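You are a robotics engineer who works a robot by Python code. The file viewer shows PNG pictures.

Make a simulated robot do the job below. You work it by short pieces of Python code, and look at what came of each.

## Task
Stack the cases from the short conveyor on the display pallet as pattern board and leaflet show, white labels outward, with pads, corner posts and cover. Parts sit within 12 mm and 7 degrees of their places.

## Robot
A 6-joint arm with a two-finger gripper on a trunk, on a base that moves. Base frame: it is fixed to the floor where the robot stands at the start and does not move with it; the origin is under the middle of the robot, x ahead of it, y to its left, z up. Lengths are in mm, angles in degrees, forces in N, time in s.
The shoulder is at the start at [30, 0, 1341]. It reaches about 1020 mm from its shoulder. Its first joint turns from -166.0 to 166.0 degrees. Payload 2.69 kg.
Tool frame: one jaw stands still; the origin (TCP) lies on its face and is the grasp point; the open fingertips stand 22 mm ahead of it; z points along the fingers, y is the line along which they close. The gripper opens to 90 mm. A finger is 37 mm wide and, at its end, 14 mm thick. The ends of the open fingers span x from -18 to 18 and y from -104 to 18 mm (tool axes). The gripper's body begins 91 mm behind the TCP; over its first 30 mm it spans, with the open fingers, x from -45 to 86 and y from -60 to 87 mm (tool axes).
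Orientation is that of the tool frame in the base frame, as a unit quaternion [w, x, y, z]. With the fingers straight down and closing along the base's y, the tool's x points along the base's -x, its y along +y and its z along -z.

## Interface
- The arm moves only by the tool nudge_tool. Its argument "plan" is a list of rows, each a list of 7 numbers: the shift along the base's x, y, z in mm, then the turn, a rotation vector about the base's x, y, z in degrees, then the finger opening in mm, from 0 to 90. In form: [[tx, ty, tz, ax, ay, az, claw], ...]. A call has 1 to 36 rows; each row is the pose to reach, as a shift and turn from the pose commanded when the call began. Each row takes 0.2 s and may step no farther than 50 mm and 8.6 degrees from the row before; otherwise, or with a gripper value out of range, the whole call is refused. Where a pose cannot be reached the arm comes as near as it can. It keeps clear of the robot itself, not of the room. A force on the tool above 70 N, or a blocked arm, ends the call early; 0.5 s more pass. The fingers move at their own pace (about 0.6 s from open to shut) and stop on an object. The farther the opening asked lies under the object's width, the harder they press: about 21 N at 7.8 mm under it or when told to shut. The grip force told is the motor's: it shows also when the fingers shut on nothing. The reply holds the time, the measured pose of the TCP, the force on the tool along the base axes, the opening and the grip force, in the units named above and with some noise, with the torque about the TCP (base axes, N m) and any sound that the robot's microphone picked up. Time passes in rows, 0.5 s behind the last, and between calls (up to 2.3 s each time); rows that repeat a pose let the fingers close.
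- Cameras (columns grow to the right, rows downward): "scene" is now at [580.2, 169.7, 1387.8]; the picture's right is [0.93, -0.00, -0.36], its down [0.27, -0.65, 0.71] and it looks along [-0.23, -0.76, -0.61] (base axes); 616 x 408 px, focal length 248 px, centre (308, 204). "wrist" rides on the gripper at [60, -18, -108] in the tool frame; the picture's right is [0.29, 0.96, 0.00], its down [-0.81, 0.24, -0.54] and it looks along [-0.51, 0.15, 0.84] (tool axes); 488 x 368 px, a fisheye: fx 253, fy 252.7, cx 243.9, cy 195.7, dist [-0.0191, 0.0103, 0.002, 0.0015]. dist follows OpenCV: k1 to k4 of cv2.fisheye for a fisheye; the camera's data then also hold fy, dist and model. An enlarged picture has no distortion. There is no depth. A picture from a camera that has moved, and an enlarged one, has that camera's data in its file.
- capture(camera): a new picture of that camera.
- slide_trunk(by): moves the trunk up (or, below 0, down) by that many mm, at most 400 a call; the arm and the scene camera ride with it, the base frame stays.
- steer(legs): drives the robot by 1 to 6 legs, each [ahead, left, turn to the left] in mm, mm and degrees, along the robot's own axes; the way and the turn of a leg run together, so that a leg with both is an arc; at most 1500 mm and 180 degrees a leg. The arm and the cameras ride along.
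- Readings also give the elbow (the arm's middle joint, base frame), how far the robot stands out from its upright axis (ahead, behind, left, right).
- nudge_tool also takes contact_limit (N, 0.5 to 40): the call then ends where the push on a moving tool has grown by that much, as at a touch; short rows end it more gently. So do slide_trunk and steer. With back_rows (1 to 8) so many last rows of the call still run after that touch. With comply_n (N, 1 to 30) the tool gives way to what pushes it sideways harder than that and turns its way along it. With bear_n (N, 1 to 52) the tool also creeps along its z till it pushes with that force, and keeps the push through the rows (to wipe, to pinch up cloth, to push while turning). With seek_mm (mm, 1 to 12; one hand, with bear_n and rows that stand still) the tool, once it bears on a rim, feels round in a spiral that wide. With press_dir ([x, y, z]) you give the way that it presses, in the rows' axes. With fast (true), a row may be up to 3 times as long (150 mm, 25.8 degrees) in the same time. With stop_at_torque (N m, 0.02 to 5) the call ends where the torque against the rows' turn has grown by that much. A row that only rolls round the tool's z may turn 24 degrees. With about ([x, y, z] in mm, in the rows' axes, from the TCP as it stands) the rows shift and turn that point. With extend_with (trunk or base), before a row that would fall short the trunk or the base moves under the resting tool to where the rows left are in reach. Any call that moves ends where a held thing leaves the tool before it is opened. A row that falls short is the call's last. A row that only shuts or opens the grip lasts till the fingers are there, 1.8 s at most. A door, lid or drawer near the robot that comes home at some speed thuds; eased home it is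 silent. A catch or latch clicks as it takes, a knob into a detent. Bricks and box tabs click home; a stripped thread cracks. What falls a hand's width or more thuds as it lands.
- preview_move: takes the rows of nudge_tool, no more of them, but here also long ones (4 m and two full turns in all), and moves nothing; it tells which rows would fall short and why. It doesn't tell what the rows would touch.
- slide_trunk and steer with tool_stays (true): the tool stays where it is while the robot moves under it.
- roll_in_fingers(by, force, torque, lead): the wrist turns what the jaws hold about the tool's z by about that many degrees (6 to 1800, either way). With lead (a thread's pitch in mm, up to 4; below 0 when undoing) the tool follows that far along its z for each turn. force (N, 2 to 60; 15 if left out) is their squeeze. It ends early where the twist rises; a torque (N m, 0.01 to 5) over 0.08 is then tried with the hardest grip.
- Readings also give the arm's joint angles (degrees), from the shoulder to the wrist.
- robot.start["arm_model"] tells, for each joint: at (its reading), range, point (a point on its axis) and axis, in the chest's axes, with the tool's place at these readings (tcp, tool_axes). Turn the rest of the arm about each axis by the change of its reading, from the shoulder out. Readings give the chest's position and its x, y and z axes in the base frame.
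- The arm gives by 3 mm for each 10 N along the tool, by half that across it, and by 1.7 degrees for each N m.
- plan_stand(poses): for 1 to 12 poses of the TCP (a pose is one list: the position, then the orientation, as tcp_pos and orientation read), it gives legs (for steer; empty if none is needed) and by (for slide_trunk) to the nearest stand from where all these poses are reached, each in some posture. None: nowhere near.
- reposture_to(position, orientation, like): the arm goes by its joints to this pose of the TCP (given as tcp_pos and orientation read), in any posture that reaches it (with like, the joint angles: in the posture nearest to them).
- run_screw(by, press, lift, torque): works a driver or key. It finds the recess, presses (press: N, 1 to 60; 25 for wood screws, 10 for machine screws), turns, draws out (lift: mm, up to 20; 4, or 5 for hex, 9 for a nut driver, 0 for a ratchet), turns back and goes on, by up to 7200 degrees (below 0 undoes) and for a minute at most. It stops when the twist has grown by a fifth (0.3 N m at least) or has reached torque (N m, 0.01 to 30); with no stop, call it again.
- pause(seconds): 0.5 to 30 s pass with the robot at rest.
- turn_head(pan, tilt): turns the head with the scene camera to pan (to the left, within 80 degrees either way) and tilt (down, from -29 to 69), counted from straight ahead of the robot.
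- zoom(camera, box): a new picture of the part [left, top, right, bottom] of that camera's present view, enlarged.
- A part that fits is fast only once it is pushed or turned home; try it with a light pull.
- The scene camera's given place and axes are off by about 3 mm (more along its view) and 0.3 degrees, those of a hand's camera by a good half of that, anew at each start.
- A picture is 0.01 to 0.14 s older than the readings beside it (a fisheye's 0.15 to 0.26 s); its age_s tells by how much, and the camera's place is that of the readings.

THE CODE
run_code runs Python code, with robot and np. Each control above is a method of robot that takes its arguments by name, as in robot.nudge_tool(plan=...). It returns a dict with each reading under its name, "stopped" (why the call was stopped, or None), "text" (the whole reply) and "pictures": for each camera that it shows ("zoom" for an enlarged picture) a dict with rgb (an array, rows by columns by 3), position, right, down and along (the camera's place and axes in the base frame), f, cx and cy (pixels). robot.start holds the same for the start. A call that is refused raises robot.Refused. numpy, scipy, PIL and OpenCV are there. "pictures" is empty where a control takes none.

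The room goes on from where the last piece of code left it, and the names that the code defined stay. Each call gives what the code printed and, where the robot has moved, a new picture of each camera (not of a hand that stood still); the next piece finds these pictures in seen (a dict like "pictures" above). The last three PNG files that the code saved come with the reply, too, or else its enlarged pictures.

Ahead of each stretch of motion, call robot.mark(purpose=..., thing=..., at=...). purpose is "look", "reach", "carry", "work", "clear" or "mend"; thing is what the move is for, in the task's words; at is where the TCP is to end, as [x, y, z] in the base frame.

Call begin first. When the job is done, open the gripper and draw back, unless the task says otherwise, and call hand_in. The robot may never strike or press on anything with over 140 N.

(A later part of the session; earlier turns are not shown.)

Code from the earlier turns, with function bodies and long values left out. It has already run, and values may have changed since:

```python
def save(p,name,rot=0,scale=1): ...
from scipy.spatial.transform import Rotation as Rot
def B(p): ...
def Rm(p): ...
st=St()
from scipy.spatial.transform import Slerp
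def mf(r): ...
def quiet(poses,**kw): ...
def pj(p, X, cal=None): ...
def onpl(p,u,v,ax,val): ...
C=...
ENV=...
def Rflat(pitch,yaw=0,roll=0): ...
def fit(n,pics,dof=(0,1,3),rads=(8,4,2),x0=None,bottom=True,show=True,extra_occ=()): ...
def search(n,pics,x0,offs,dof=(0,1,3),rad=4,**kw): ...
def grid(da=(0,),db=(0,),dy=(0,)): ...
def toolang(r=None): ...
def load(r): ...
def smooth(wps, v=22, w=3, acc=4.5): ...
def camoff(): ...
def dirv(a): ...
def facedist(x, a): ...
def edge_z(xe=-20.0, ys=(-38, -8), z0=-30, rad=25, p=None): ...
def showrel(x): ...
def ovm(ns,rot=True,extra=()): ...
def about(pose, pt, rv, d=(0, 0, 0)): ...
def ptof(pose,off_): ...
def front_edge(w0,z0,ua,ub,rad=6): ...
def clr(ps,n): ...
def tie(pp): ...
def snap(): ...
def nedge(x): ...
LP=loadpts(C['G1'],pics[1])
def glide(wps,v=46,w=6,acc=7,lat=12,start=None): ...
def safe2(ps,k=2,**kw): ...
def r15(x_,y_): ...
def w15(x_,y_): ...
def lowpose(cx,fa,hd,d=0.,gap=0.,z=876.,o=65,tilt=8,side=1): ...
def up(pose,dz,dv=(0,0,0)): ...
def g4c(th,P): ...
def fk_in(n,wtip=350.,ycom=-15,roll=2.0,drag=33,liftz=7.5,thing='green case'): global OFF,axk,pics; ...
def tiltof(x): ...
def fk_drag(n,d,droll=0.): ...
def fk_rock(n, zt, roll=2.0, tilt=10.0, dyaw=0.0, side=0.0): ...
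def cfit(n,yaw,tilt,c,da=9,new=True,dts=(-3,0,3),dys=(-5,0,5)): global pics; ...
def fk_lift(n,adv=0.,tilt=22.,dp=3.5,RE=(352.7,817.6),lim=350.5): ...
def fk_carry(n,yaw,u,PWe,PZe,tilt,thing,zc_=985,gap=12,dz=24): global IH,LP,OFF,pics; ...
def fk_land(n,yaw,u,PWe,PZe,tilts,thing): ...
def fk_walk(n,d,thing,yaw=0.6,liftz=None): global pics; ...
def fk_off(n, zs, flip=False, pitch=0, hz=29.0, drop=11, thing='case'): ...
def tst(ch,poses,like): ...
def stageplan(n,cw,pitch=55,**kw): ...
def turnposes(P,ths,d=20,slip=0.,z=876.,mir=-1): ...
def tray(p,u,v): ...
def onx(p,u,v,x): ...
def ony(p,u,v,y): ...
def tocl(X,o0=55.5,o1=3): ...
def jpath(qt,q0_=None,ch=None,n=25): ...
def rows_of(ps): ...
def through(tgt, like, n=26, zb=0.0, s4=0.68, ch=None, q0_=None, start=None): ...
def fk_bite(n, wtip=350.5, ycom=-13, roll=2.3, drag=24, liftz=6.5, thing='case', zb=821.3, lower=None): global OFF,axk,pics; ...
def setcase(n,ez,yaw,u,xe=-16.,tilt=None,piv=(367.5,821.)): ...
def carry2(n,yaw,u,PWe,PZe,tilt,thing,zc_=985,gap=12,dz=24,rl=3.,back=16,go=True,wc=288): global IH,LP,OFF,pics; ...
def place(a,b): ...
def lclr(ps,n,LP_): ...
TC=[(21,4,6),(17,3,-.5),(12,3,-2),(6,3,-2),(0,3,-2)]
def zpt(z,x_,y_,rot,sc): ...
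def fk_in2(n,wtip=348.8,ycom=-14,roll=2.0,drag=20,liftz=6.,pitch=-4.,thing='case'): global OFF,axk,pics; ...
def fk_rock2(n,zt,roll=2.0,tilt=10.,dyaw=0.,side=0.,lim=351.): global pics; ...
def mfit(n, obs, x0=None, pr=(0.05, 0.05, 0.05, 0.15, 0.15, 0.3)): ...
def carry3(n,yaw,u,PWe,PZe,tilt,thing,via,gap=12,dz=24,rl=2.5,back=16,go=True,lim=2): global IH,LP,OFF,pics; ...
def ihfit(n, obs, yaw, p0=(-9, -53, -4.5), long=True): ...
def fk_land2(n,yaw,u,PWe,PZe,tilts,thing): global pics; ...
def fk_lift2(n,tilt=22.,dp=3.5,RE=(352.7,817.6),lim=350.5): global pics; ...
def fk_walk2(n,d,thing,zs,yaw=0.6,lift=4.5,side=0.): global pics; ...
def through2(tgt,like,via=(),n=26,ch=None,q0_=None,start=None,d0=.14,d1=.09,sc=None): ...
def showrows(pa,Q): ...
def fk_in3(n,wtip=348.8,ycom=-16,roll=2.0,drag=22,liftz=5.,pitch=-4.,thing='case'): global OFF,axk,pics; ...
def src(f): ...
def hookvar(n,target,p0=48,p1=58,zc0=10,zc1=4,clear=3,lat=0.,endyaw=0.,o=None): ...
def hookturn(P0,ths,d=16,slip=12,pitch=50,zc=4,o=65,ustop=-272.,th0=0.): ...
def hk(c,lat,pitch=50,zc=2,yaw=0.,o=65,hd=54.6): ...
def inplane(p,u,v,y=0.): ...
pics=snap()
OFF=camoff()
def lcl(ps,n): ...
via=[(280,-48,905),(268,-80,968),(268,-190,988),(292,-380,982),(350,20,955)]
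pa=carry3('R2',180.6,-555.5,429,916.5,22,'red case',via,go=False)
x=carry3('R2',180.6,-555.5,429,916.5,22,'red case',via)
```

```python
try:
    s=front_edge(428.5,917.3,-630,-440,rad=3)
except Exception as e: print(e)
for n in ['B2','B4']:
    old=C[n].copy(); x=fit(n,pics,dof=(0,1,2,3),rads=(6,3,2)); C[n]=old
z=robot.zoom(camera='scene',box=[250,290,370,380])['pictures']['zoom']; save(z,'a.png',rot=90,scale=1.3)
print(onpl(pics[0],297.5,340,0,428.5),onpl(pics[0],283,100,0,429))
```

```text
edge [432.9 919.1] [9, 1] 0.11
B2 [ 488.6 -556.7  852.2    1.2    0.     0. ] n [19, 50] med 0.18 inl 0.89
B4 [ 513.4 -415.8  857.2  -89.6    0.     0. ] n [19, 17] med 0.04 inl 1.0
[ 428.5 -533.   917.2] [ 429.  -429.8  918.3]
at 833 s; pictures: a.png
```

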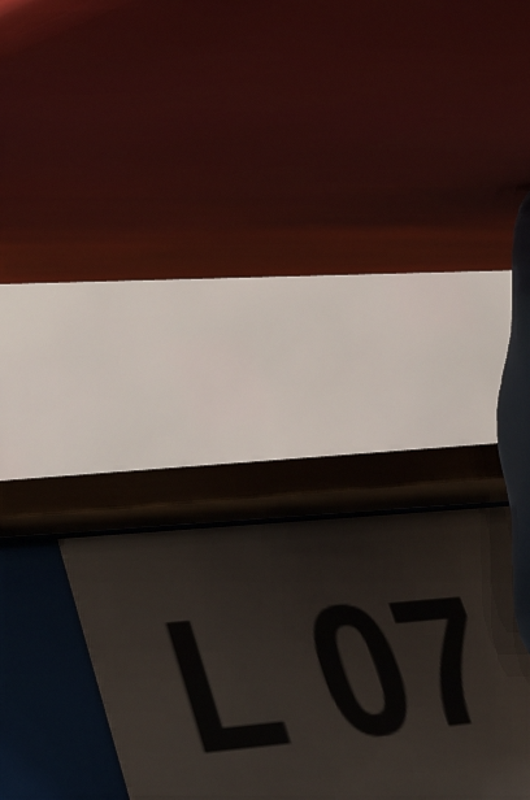

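```python
OFF=np.array([2.2,2.3,2.5])
x=fk_land2('R2',180.6,-555.5,429.5,917.,TC,'red case')
x=fit('R2',pics,dof=(0,1,2,3,4,5),rads=(6,3,2)); showrel(x); print(tiltof(x),'cw',x[0]+58*np.sin(np.radians(tiltof(x)))); ovm(['R2','B2','B4'],extra=[ENV['pad2']])
```

```text
rows 14 ikerr 0.0 jmargin 32 minJ5 58 maxdq 3 qend [ 33.  52.   0.  88. -41. -58.  27.] near {'pad2': (3.7, 'fix', 13), 'B2': (2.3, 'fix', 4)}
tcp [ 402.  -543.6  900.2] cmd [ 404.1 -541.5  901.3] F [-3.9  0.8 -1. ] T [  37. -108.   40.] o 49.7 g 0.1 
Fz -1.0 y 0 z 0 [-0.  -0.4  2.4]
edge [-29.704847699074016, -28.204847699074016]
N [ 372.8 -537.6  916.1] tilt 1.3 [ 426.2 -555.5  975.6 -179.4    1.3    0. ]
  near edge at mov [-18.6 -26.6] at fix [-16.  -27.4] centre [-75.7  -8.3  26.5] camoff [3.7 2.5 1.2]
R2 [ 425.4 -556.9  975.7 -180.4    1.5   -0.2] n [37, 14] med 0.16 inl 1.0
  near edge at mov [-18.4 -28. ] at fix [-16.  -27.8] centre [-75.9  -9.7  25.6] camoff [3.7 2.5 1.2]
1.5023112949571764 cw 426.8978431533859
at 836 s; pictures: scene, wrist, a.png, b.png
```

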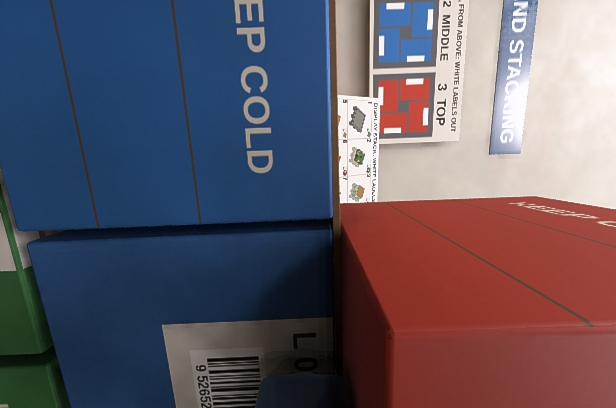

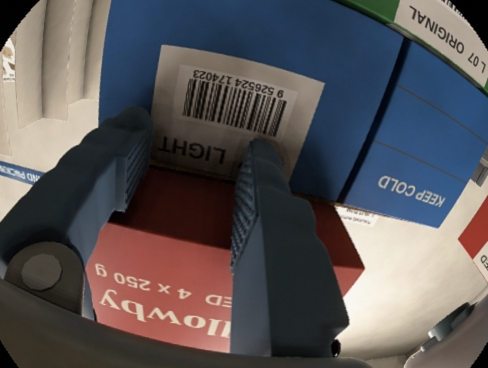

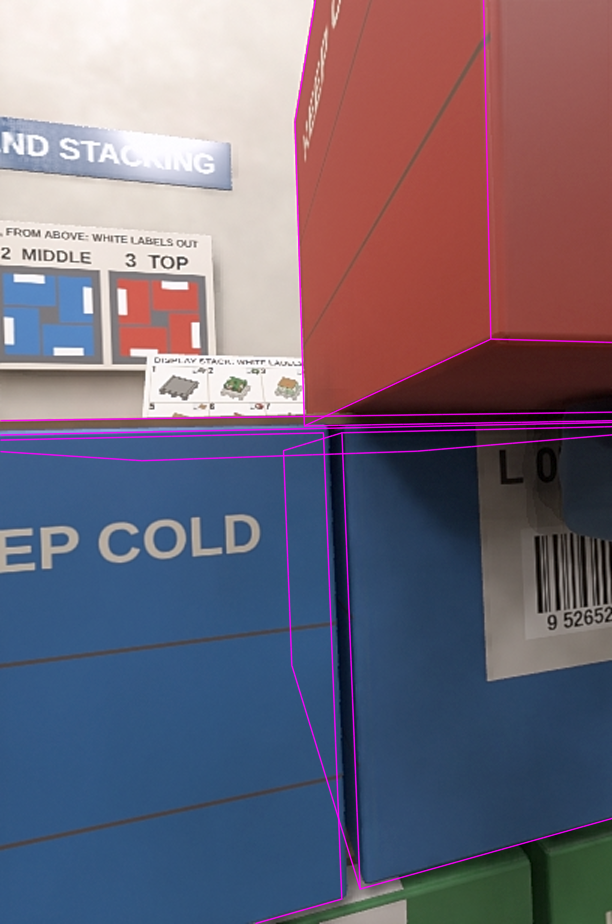

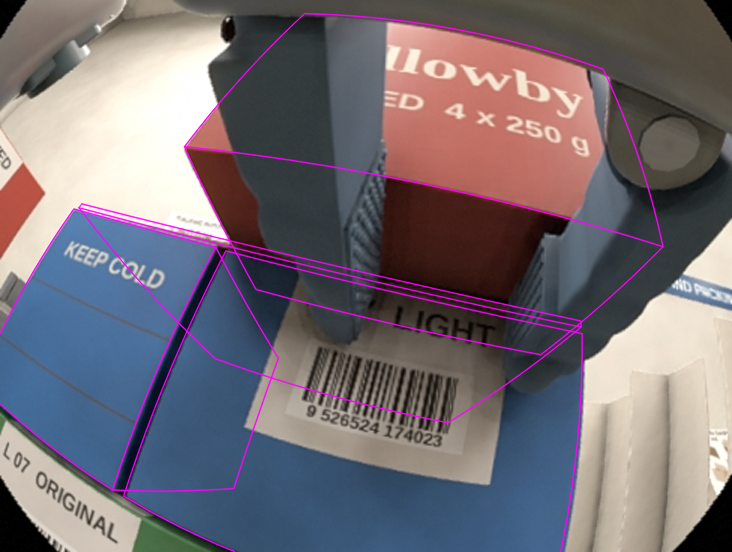

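```python
def fk_walk3(n,d,thing,zs,yaw=0.6,lift=4.0,side=0.,prof=(.45,1.)):
    global pics
    x=C[n].copy(); e=nedge(x)(7); cur=(st.p,st.R,st.o); axp=dirv(yaw); ta=toolang(); N0=ptof(cur,[e[0],7,e[2]]); co=camoff(); hd=facedist(x,180)[0]
    w1=about(cur,N0,[0,-ta[1],0],[-1,0,np.clip(zs+1+co[2]-N0[2],-1,3)*.7]); w2=up(w1,0,-axp*d+dirv(90)*side)
    w3=up(w2,zs+1+co[2]+lift+1-ptof(w2,[-15.4,7,22])[2]); w4=up(w3,0,axp*(d+0.5))
    robot.mark(purpose='work',thing='walk the '+thing+' onto the stack',at=list(map(float,w4[0])))
    r=quiet(smooth([w1,w2],v=10,w=2.5,acc=4)); pics=snap(); ez=edge_z(z0=e[2]+d*.7,xe=-17.5,rad=18); print(load(r),ez,'expected',e[2]+d)
    assert max(ez)>e[2]+d*.5
    pb=smooth([w3],v=7,w=2.5,acc=5); pc=[up(w3,0,axp*(d+.5)*s) for s in prof]
    r=quiet(pb+[pb[-1]]+pc); print(load(r),toolang())
    pics=snap(); ez=edge_z(z0=e[2]+d*.7,xe=-17.5,rad=18); x=setcase(n,ez[1]+(ez[1]-ez[0])/2,x[3],x[1],xe=-17.,tilt=-2. if hd<60 else -1.4)
    return x
x=fk_walk3('R2',22,'red case',917.)
x=fit('R2',pics,dof=(0,1,2,3,4,5),rads=(6,3,2)); showrel(x); print(tiltof(x),'cw',x[0]+58*np.sin(np.radians(tiltof(x)))); ovm(['R2','B2','B4'],extra=[ENV['pad2']])
```

```text
tcp [ 382.6 -544.5  901.1] cmd [ 381.  -541.7  902.3] F [ 0.6 -0.2 -1.3] T [119.  18. 110.] o 49.7 g 0.0 
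Fz -1.3 y -92 z 14 [-13.350328987152416, -10.600328987152416] expected -5.750328987152415
tcp [ 403.8 -542.1  906.7] cmd [ 403.5 -541.5  908.6] F [-0.1 -0.  -7.2] T [ -4. 158. -30.] o 49.7 g 0.1 
Fz -7.2 y 1 z 22 [-0.   0.6  2.3]
N [ 393.4 -536.   923.6] tilt -2.0 [ 449.9 -556.9  979.9  179.6   -2.     0. ]
  near edge at mov [-19.7  -9.1] at fix [-17.   -8.9] centre [-74.6 -11.4  47.1] camoff [1.3 0.8 2.3]
R2 [ 450.1 -554.9  980.1  177.8   -2.7    0. ] n [53, 22] med 0.13 inl 1.0
  near edge at mov [-20.6 -11.2] at fix [-17.9  -8.8] centre [-74.7  -9.3  47.3] camoff [1.3 0.8 2.3]
-2.7136635053687983 cw 447.30535468160514
at 839 s; pictures: scene, wrist, a.png, b.png
```

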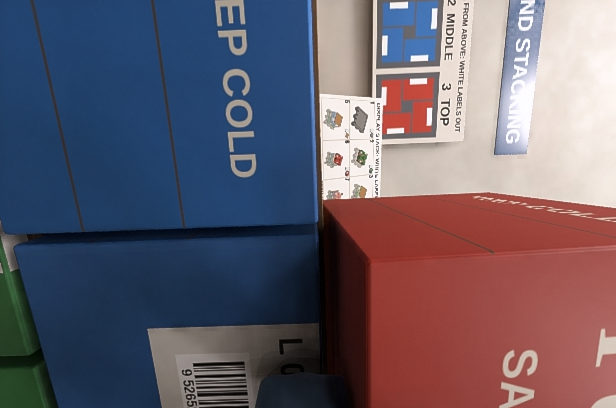

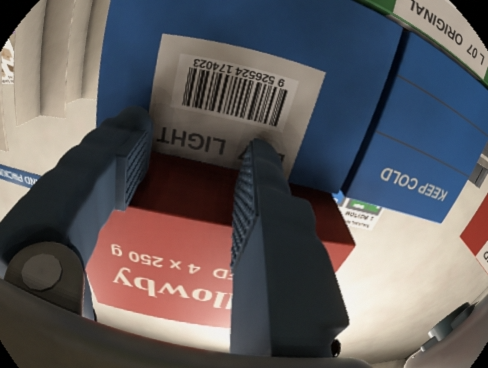

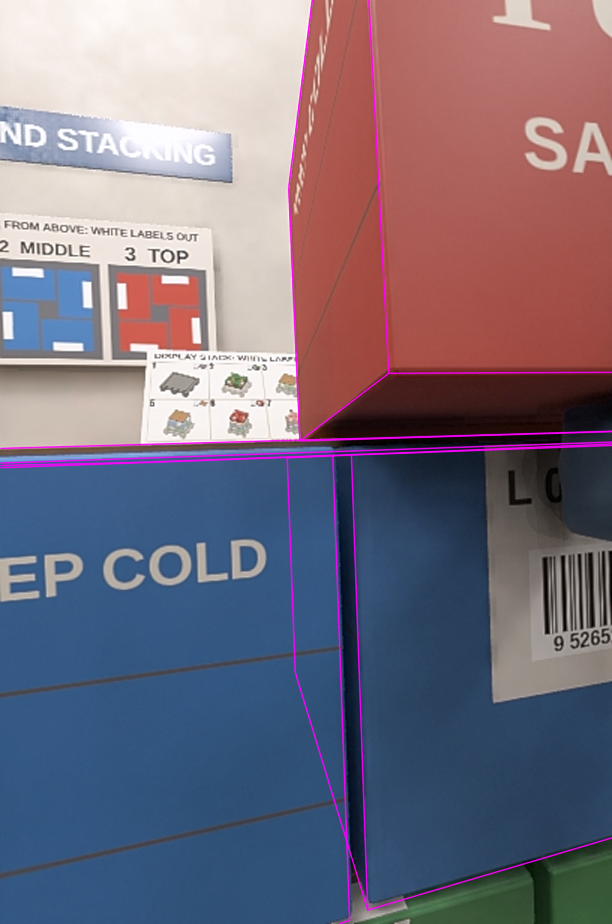

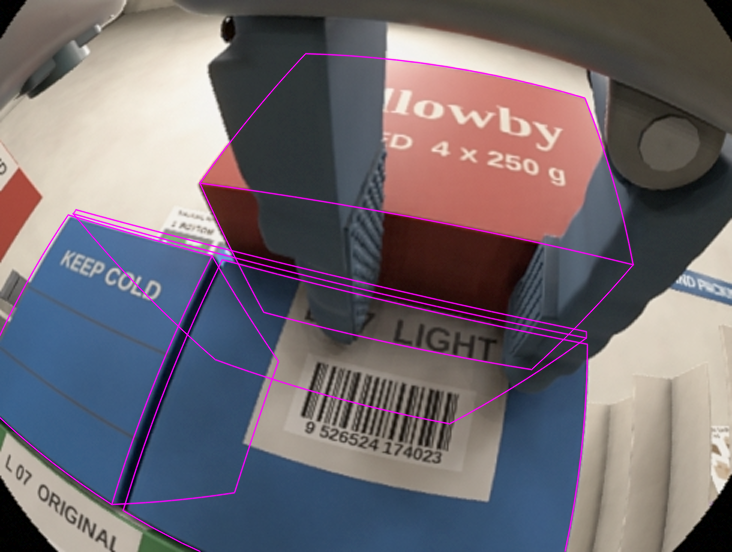

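```python
z1=robot.zoom(camera='wrist',box=[310,165,370,215])['pictures']['zoom']; save(z1,'a.png',rot=180,scale=1.5)
z2=robot.zoom(camera='scene',box=[285,190,375,270])['pictures']['zoom']; save(z2,'b.png',rot=90,scale=1.5)
print(z1['rgb'].shape,z2['rgb'].shape)
for w_ in (430,435,440,445):
    print(w_,pj(z1,np.array([[w_,-471.5,917.],[w_,-471.5,914.]])).round(),pj(z2,np.array([[w_,-471.5,917.],[w_,-471.5,914.]])).round())
```

```text
(488, 488, 3) (408, 616, 3)
430 [[237. 345.]
 [252. 319.]] [[271. 182.]
 [230. 183.]]
435 [[220. 316.]
 [234. 291.]] [[267. 164.]
 [228. 166.]]
440 [[203. 289.]
 [217. 264.]] [[264. 148.]
 [227. 149.]]
445 [[187. 263.]
 [200. 238.]] [[261. 133.]
 [225. 135.]]
at 839 s; pictures: a.png, b.png
```

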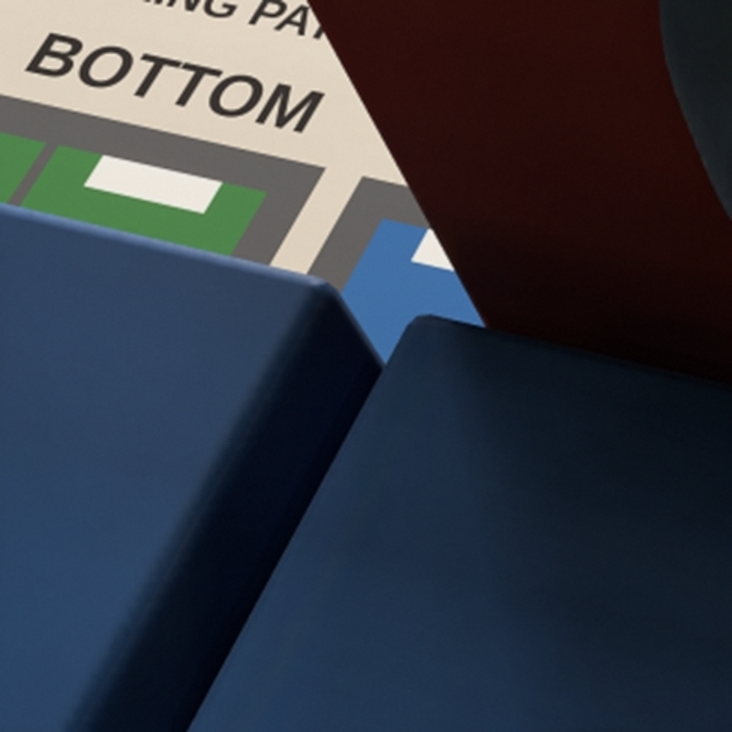

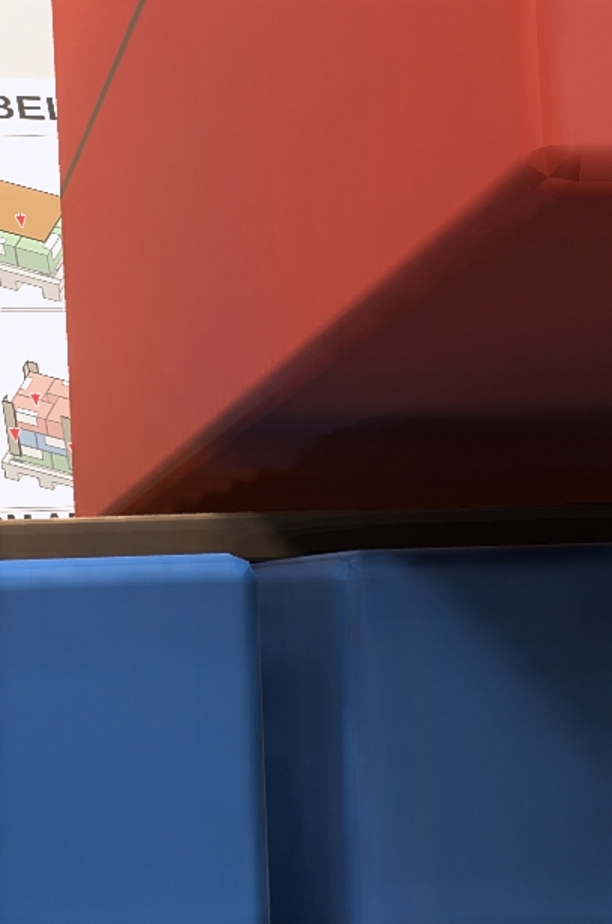

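```python
q1=zpt(z1,327,280,180,1.5); q2=zpt(z1,383,368,180,1.5); q3=zpt(z1,420,316,180,1.5)
for zt in (913,914.5): print(onpl(z1,*q1,2,zt),onpl(z1,*q2,2,zt),onpl(z1,*q3,2,zt))
print(Rm(pics[0]['position']),Rm(pics[1]['position']))
z3=robot.zoom(camera='scene',box=[290,0,360,100])['pictures']['zoom']; save(z3,'a.png',rot=90,scale=1.5)
z4=robot.zoom(camera='wrist',box=[85,125,145,185])['pictures']['zoom']; save(z4,'b.png',rot=180,scale=1.5)
```

```text
[ 432.7 -469.2  913. ] [ 443.6 -469.   913. ] [ 434.6 -474.9  913. ]
[ 435.7 -467.3  914.5] [ 446.9 -467.1  914.5] [ 437.8 -473.   914.5]
[ 333.3 -443.   909.6] [ 294.5 -557.9  845.3]
at 839 s; pictures: a.png, b.png
```

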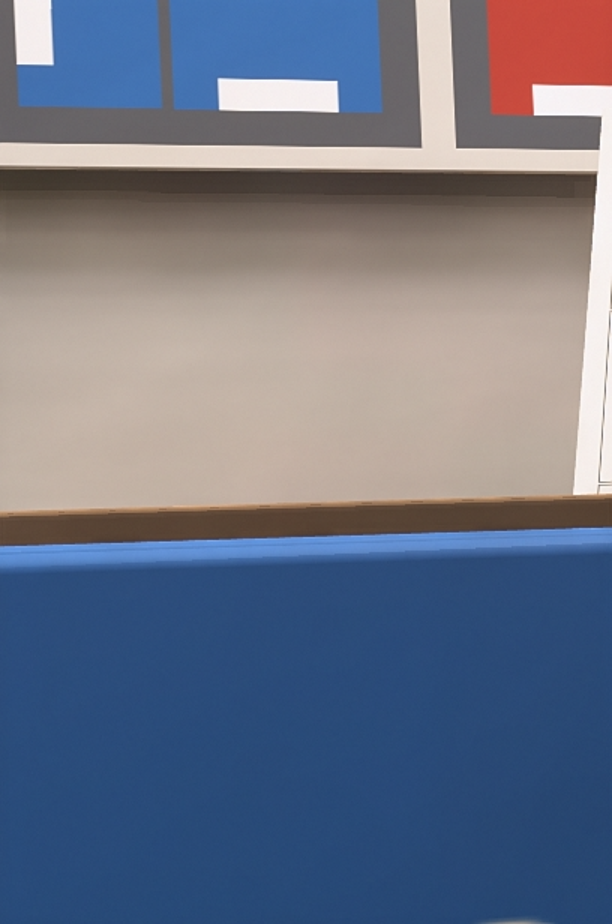

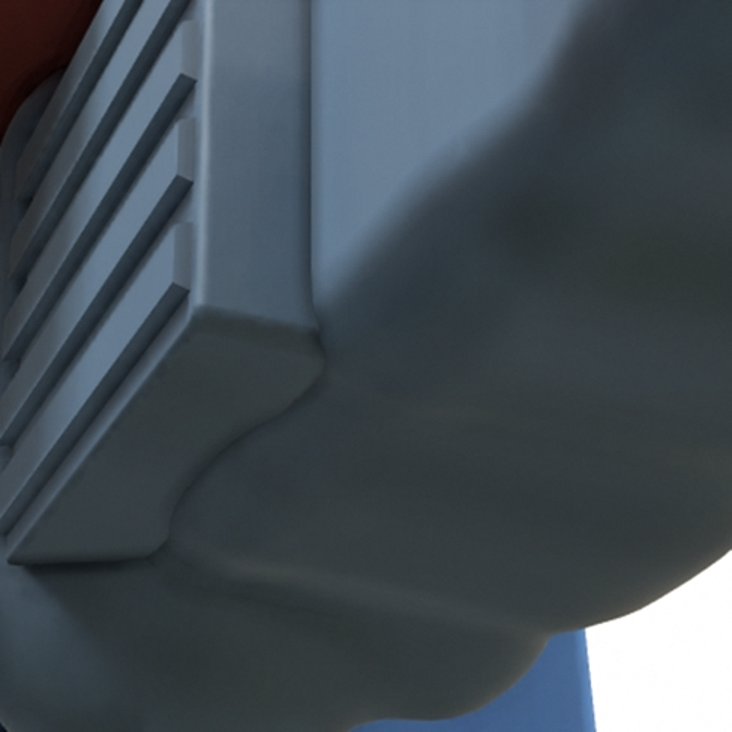

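```python
cur=(st.p,st.R,st.o); axp=dirv(0.6)
pc=[up(cur,0,-axp*24*s) for s in (.45,1.)]
robot.mark(purpose='mend',thing='draw the second pad forward again',at=list(map(float,pc[-1][0]))); r=quiet(pc); print(load(r),toolang())
pics=snap(); x=search('R2',pics,C['R2']-[24,0,0,0,0,0],grid((-3,0,3,6,9),(-2,0,2),(-2,0,2)),dof=(0,1,2,3,4,5)); showrel(x); print(tiltof(x),'cw',x[0]+58*np.sin(np.radians(tiltof(x))))
def gapzoom(u=-470.5,name='a.png',half=30):
    q=pj(pics[1],np.array([[436.,u,914]]))[0]; z=robot.zoom(camera='wrist',box=[int(q[0]-half),int(q[1]-half),int(q[0]+half),int(q[1]+half)])['pictures']['zoom']; save(z,name,rot=180,scale=1.5); return z
z1=gapzoom(); save(pics[1],'b.png',rot=180,scale=2)
```

```text
tcp [ 377.3 -543.8  905.7] cmd [ 379.5 -541.7  908.6] F [-1.9  0.5 -6.1] T [-74. 143. -20.] o 49.7 g 0.0 
Fz -6.1 y 12 z 24 [-0.1  0.5  2.2]
R2 [ 425.4 -556.   980.2  179.5   -3.2    0.1] n [50, 21] med 0.08 inl 1.0
  near edge at mov [-20.7  -9.5] at fix [-18.1  -9.1] centre [-74.3  -8.7  48.1] camoff [2.7 2.6 2. ]
-3.2405351034046603 cw 422.10658056657945
at 840 s; pictures: scene, wrist, a.png, b.png
```

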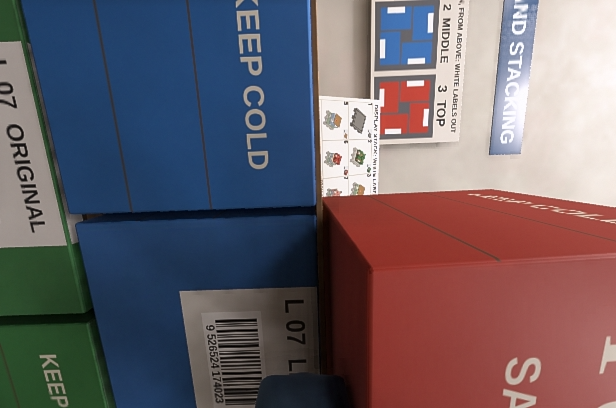

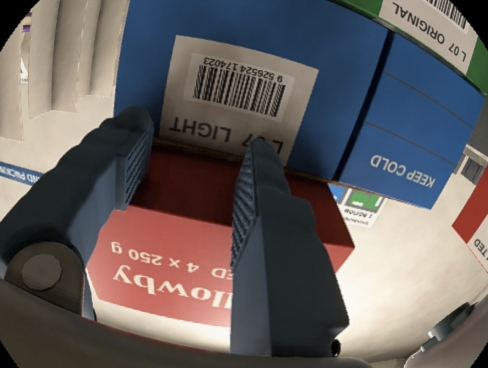

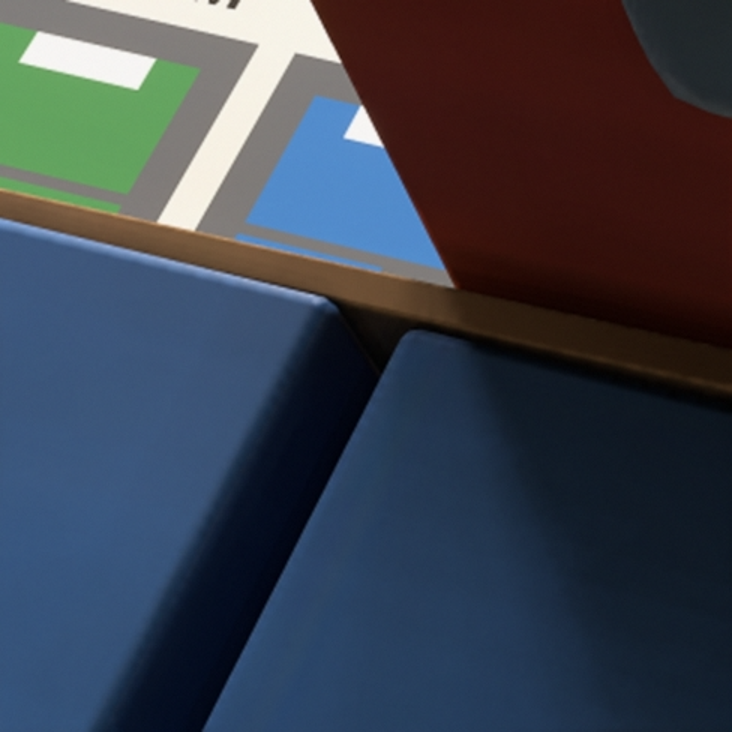

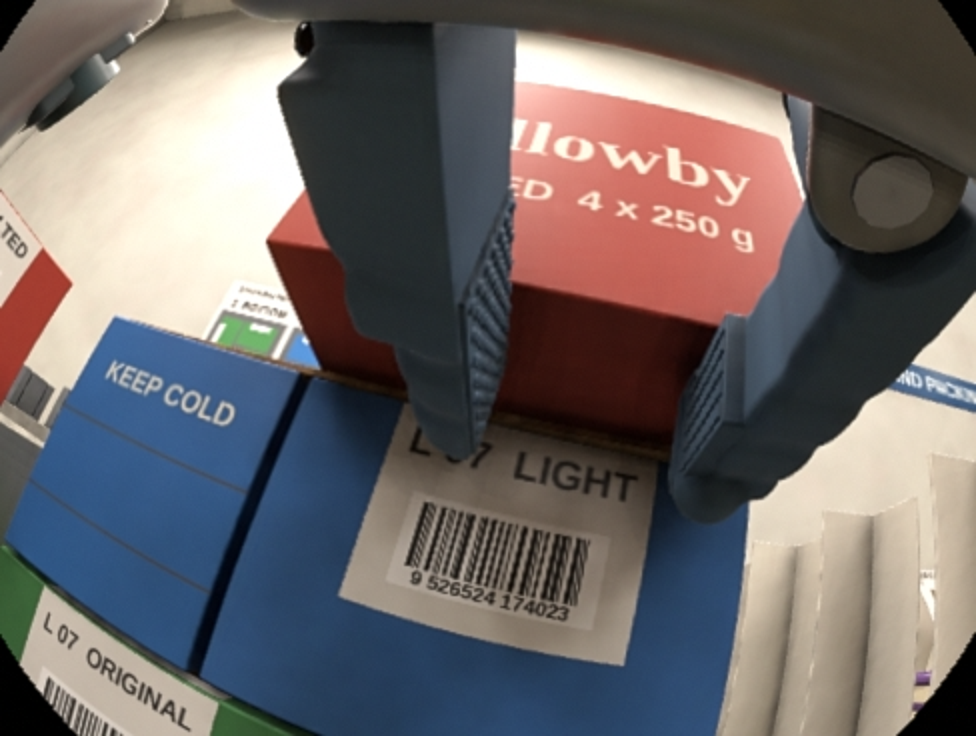

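```python
def padedge(us=(-400,-420,-440,-455,-500,-520,-540),zt=916.2,w0=433.,rad=9):
    # top front edge of the pad against what is behind it, from a sharp wrist zoom
    from scipy.ndimage import map_coordinates
    out=[]
    for u in us:
        q=pj(pics[1],np.array([[w0,u,zt]]))[0]; z=robot.zoom(camera='wrist',box=[int(q[0]-30),int(q[1]-30),int(q[0]+30),int(q[1]+30)])['pictures']['zoom']
        ws=np.arange(w0-rad-6,w0+rad+12,.25); q=pj(z,np.c_[ws,np.full_like(ws,u),np.full_like(ws,zt)]); im=z['rgb'].astype(np.float32)
        c=np.stack([map_coordinates(im[...,k],[q[:,1],q[:,0]],order=1) for k in range(3)],1); s=c.sum(1)+1e-6
        isp=(c[:,0]/s>.42)&(c[:,1]/s>.27)&(c[:,1]/s<.38)&(c[:,2]/s<.27)
        k=np.where(isp)[0]; out.append((u,)+((ws[k[0]],ws[k[-1]]) if len(k) else (None,None)))
    return out
def padcorner(z):
    return None
print(onpl(z1,*zpt(z1,327,297,180,1.5),2,913),onpl(z1,*zpt(z1,330,263,180,1.5),2,916),onpl(z1,*zpt(z1,410,331,180,1.5),2,913),onpl(z1,*zpt(z1,395,322,180,1.5),2,913))
print(padedge())
cur=(st.p,st.R,st.o); pc=[up(cur,0,axp*s) for s in np.r_[1.5,3,np.arange(3.75,12.1,.75)]]
robot.mark(purpose='work',thing='walk the red case onto the stack',at=list(map(float,up(cur,0,axp*24)[0]))); r=quiet(pc); print(load(r),toolang())
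pics=snap(); x=search('R2',pics,C['R2']+[9,0,0,0,0,0],grid((-3,0,3),(-2,0,2),(-2,0,2)),dof=(0,1,2,3,4,5)); showrel(x); print(tiltof(x),'cw',x[0]+58*np.sin(np.radians(tiltof(x))))
print(padedge()); z1=gapzoom(); save(pics[1],'b.png',rot=180,scale=2)
```

```text
[ 429.1 -469.2  913. ] [ 430.2 -467.6  916. ] [ 431.5 -474.7  913. ] [ 430.6 -473.9  913. ]
[(-400, np.float64(434.0), np.float64(436.0)), (-420, np.float64(433.25), np.float64(436.0)), (-440, np.float64(432.25), np.float64(436.25)), (-455, np.float64(431.5), np.float64(436.25)), (-500, np.float64(429.0), np.float64(438.0)), (-520, None, None), (-540, None, None)]
tcp [ 391.  -543.9  905.8] cmd [ 391.5 -541.6  908.6] F [-2.1 -1.  -7.2] T [ 24. 128. -40.] o 49.7 g 0.1 
Fz -7.2 y -3 z 18 [-0.3  0.6  2.4]
R2 [ 437.1 -555.2  978.4  178.1   -2.6   -0.1] n [44, 21] med 0.1 inl 1.0
  near edge at mov [-19.7 -11.5] at fix [-17.1  -9.6] centre [-74.   -9.   46.5] camoff [1.5 1.4 3.4]
-2.5664695230029575 cw 434.51444324916497
[(-400, np.float64(439.25), np.float64(440.25)), (-420, np.float64(438.25), np.float64(440.5)), (-440, np.float64(437.5), np.float64(440.75)), (-455, np.float64(436.5), np.float64(440.75)), (-500, np.float64(434.25), np.float64(443.0)), (-520, None, None), (-540, None, None)]
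at 843 s; pictures: scene, wrist, a.png, b.png
```

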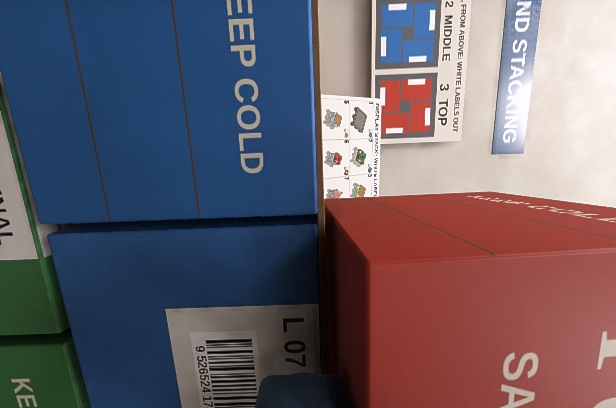

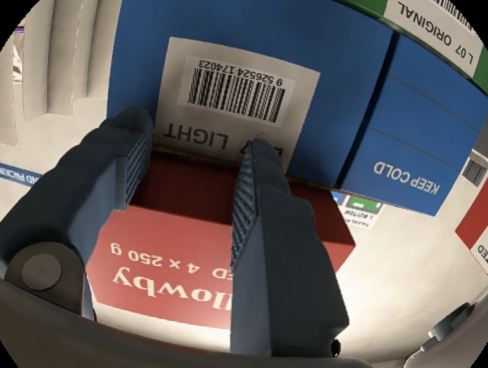

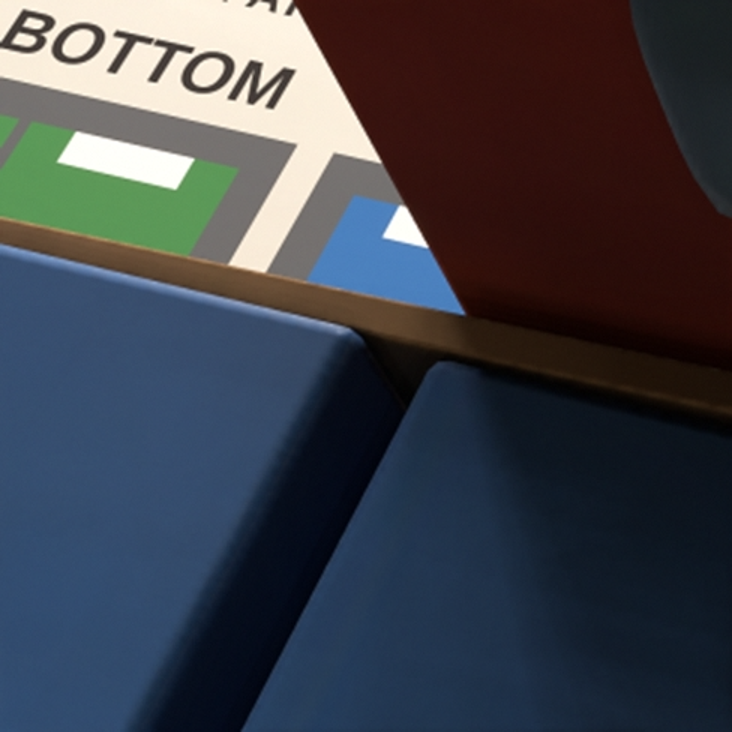

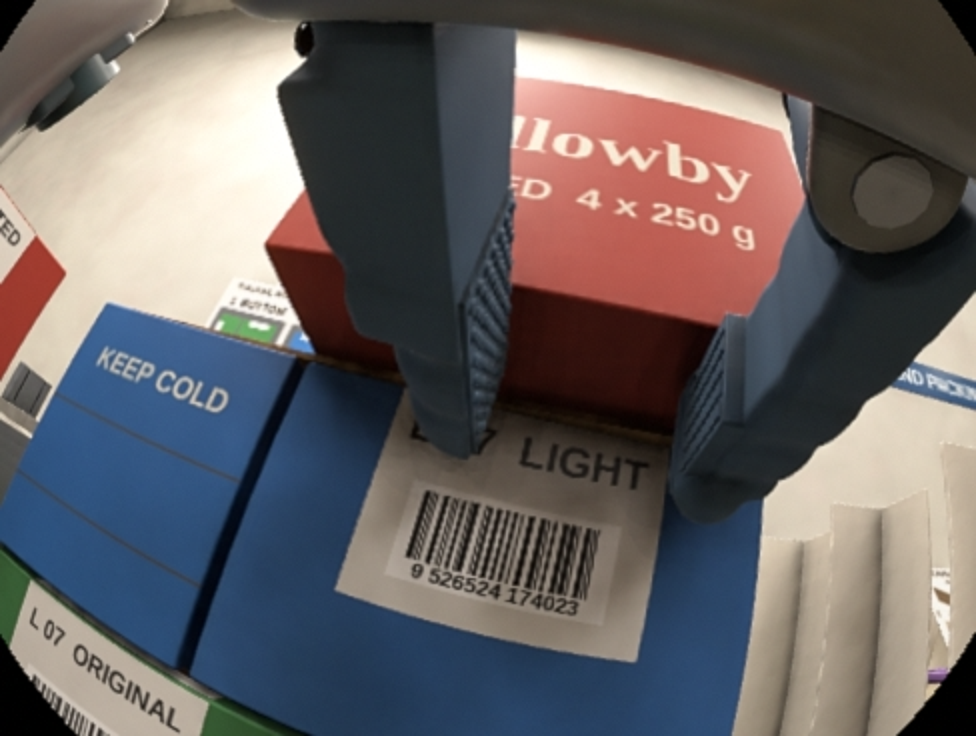

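```python
cur=(st.p,st.R,st.o); co=camoff(); ta=toolang()
ft=ptof(cur,[0,7,24.5]); mt=ptof(cur,[0,-57,21.2]); print(ft-co,mt-co,ta)
w1=about(cur,ft,[0,0,4.0]); adv=432.3-(ptof(w1,[0,-57,21.2])[0]-co[0]); w1=up(w1,0,axp*adv); print(adv,ptof(w1,[0,7,24.5])-co,ptof(w1,[0,-57,21.2])-co)
n_=26; sl=Slerp([0,1],Rot.concatenate([cur[1],w1[1]]))
pc=[(cur[0]+(w1[0]-cur[0])*s,sl(min(1,s*1.5)),cur[2]) for s in np.arange(1,n_+1)/n_]
r=quiet(pc,contact_limit=4.0); print(load(r),toolang())
pics=snap(); x=search('R2',pics,C['R2']+[19,0,0,3,0,0],grid((-3,0,3),(-2,0,2,4),(-2,0,2)),dof=(0,1,2,3,4,5)); showrel(x); print(tiltof(x),'cw',x[0]+58*np.sin(np.radians(tiltof(x))))
print([(u,a and round(b-a,1)) for u,a,b in padedge(us=(-380,-400,-420,-440,-455,-490,-500))]); z1=gapzoom(); save(pics[1],'b.png',rot=180,scale=2)
```

```text
[ 414.6 -536.2  905.4] [ 410.8 -600.1  902.7] [-0.3  0.6  2.4]
17.077955693380773 [ 431.6 -536.   905.4] [ 432.3 -600.1  902.7]
tcp [ 409.2 -544.6  904.6] cmd [ 409.1 -543.1  908.6] F [-1.7  0.  -7.6] T [ -32.  152. -110.] o 49.7 g 0.2 
Fz -7.6 y 4 z 20 [3.8 0.4 2.7]
R2 [ 453.5 -556.4  979.2  177.3   -2.8   -0.1] n [46, 18] med 0.13 inl 1.0
  near edge at mov [-20.  -17.5] at fix [-17.2 -10.3] centre [-73.9 -10.8  44.8] camoff [1.6 1.9 2.5]
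-2.82773973116377 cw 450.65842896025515
[(-380, None), (-400, None), (-420, None), (-440, None), (-455, np.float64(0.0)), (-490, np.float64(4.0)), (-500, np.float64(15.5))]
at 848 s; pictures: scene, wrist, a.png, b.png
```

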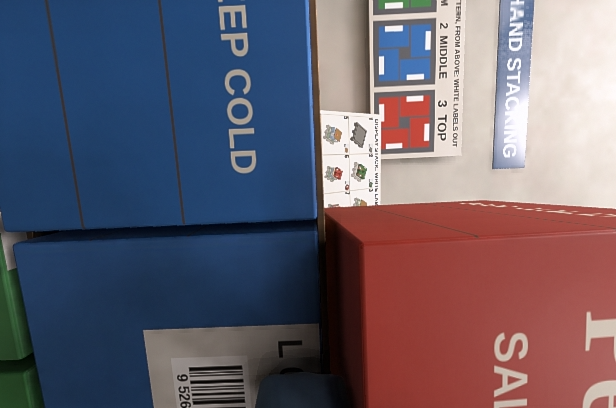

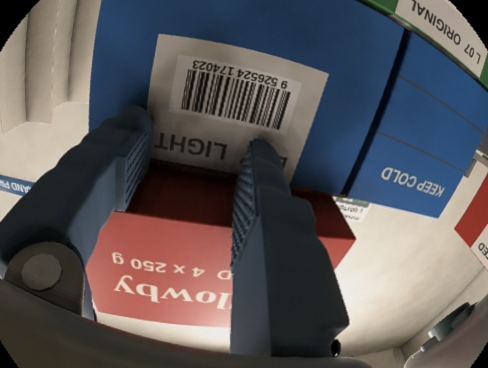

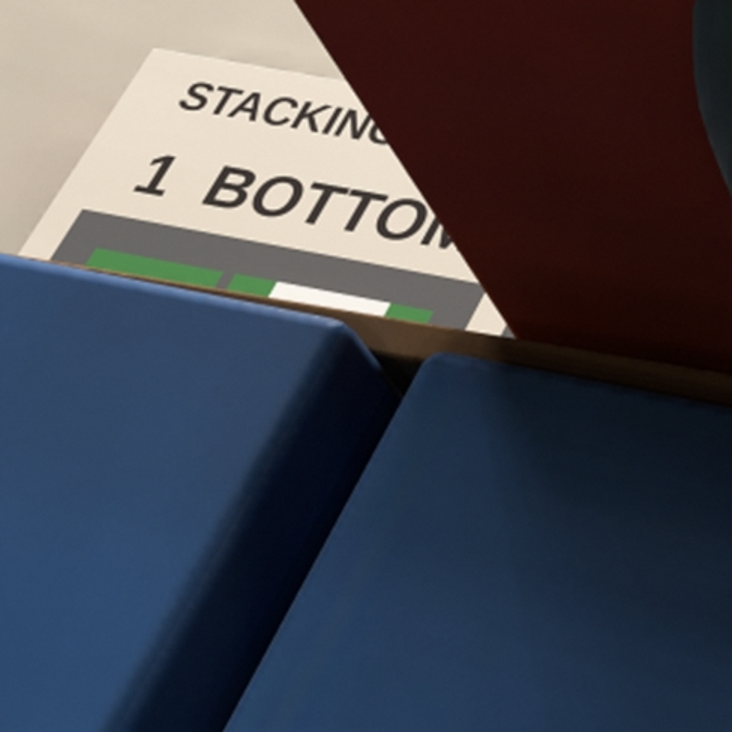

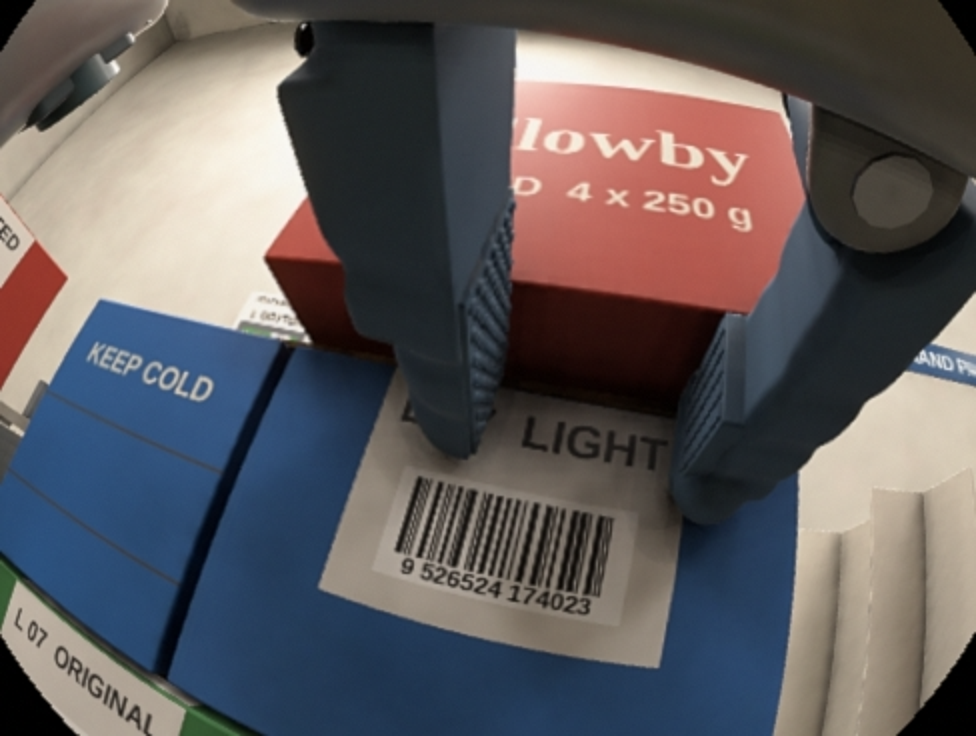

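```python
cur=(st.p,st.R,st.o)
C['R2']=np.array([450.7,-556.4,917+58.25,177.3,0,0]); ENV['pad2']=(np.array([570.5,-505,914.5,-3.3,0,0]),np.array([270,270,3.]))
w1=up(cur,-11,[-2,0,0]); w2=up(cur,-11,[-52,0,0])
hv=(B([395,-425,1000]),Rflat(18,1),14)
pa=smooth([w1],v=7,acc=4); pb=glide([w2,(B([345,-490,930]),Rflat(6,2,1),35),hv],v=32,acc=8,start=pa[-1])
safe2(pa+pb,3,thr=20,skip=('R2',)); print(clr(pa+pb,'R2'))
robot.mark(purpose='clear',thing='red case',at=list(map(float,hv[0]))); r=quiet(pa+[pa[-1]]); print(load(r))
assert abs(mf(r)[2])<1.5
r=quiet(pb); pics=snap(); OFF=camoff(); print(OFF)
x=fit('R2',pics,dof=(0,1,2,3),rads=(8,4,2)); ovm(['R2'],extra=[ENV['pad2']])
```

```text
rows 14 ikerr 0.0 jmargin 43 minJ5 30 maxdq 7 qend [ 23.  31.   0.  97. -54. -30.  42.] near {'pad2': (-0.2, 'mov', 0), 'B2': (1.6, 'mov', 0)}
Traceback (most recent call last):
  File "code366", line 6, in <module>
    safe2(pa+pb,3,thr=20,skip=('R2',)); print(clr(pa+pb,'R2'))
    ~~~~~^^^^^^^^^^^^^^^^^^^^^^^^^^^^^
  File "code153", line 4, in safe2
    return safe(ps[k:],ch=CH,q=q,**kw)
  File "code81", line 21, in safe
    if c['err']>1 or c['jm']<1.5 or c['j5']<10 or c['dq']>25 or bad: raise RuntimeError('path check failed')
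                                                                     ^^^^^^^^^^^^^^^^^^^^^^^^^^^^^^^^^^^^^^^
RuntimeError: path check failed
at 848 s; pictures: none, as the robot has not moved
```

```python
w0=up(cur,-2,[-2,0,0]); w1=up(cur,-11,[-3.5,0,0])
pa=smooth([w0,w1],v=6,acc=4); pb=glide([w2,(B([345,-490,930]),Rflat(6,2,1),35),hv],v=32,acc=8,start=pa[-1])
safe2(pa+pb,len(pa),thr=20,skip=('R2',)); print(clr(pa+pb,'R2'))
robot.mark(purpose='clear',thing='red case',at=list(map(float,hv[0]))); r=quiet(pa+[pa[-1]]); print(load(r))
assert abs(mf(r)[2])<1.5
r=quiet(pb); pics=snap(); OFF=camoff(); print(OFF)
x=fit('R2',pics,dof=(0,1,2,3),rads=(8,4,2)); ovm(['R2'],extra=[ENV['pad2']])
```

```text
rows 13 ikerr 0.0 jmargin 43 minJ5 30 maxdq 7 qend [ 23.  31.   0.  97. -54. -30.  42.] near {'pad2': (2.9, 'mov', 0), 'B2': (6.6, 'mov', 0)}
[-7, -3, 1, 3, 3, 3, 4, 16, 24, 30, 30, 21, 9, 0, 6, 11, 12]
tcp [ 405.5 -542.6  896.3] cmd [ 405.6 -543.1  897.6] F [ 0.2  0.1 -0.5] T [ 14.   3. -50.] o 49.7 g 0.1 
Fz -0.5 y 0 z 0
tcp [ 394.7 -425.3  998.5] cmd [ 395. -425. 1000.] F [-0.6 -0.7 -0.6] T [-5. -8.  0.] o 13.9 g 0.0 
[2.1 0.8 0.4]
R2 [ 451.7 -556.   975.7  174.5    0.     0. ] n [30, 29] med 0.06 inl 1.0
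at 853 s; pictures: scene, wrist, a.png, b.png
```

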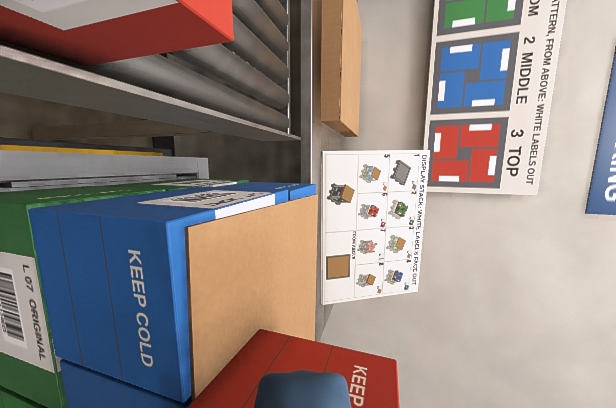

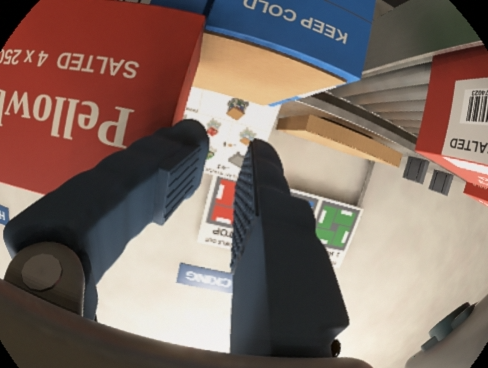

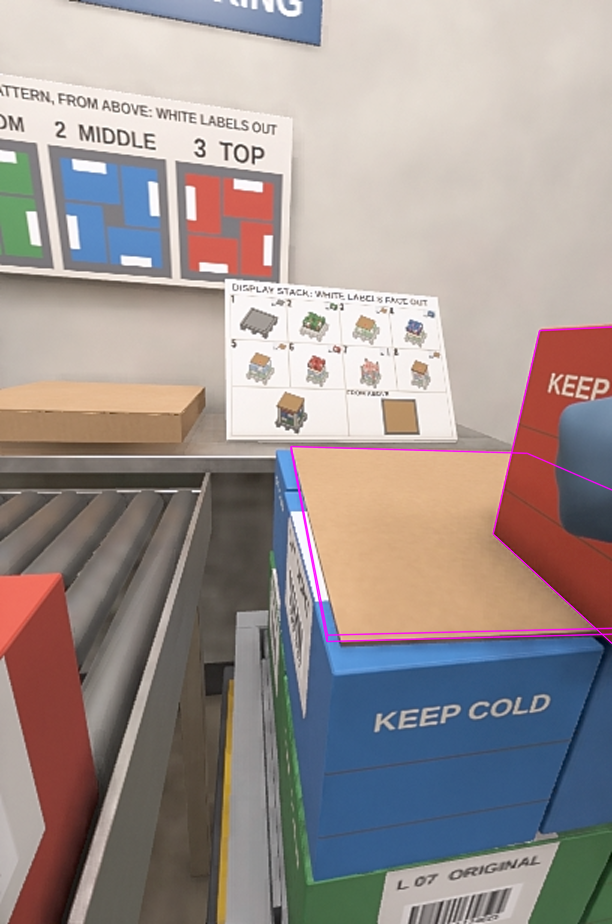

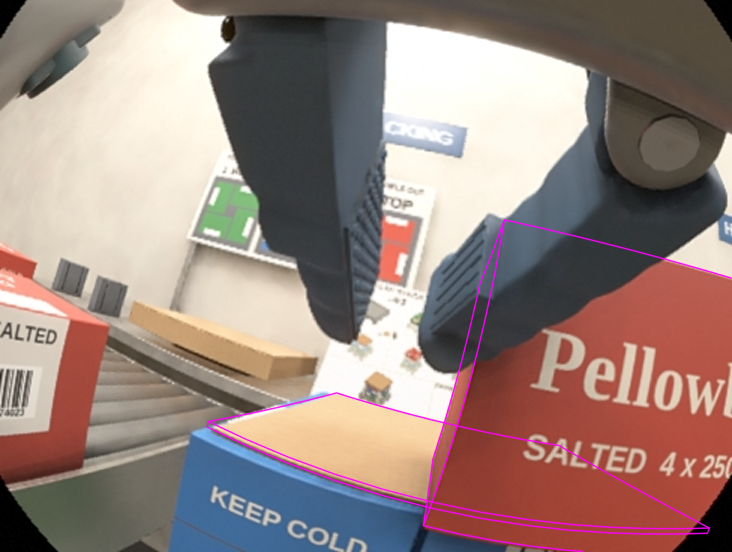

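```python
za=robot.zoom(camera='scene',box=[160,170,340,290])['pictures']['zoom']; zb=robot.zoom(camera='scene',box=[150,300,330,408])['pictures']['zoom']
save(za,'a.png',scale=1.5); save(zb,'b.png',scale=1.5)
for nm,q,z in [('nl',(188.5,226.3),916),('fl',(317,196.5),916),('ne',(193,398),916),('blue nl',(183,217.5),913),('blue fl',(315,184),913)]: print(nm,onpl(pics[0],*q,2,z))
```

```text
nl [ 440.4 -366.7  916. ]
fl [ 708.4 -382.1  916. ]
ne [ 434.4 -471.8  916. ]
blue nl [ 440.  -361.8  913. ]
blue fl [ 706.5 -362.3  913. ]
at 853 s; pictures: a.png, b.png
```

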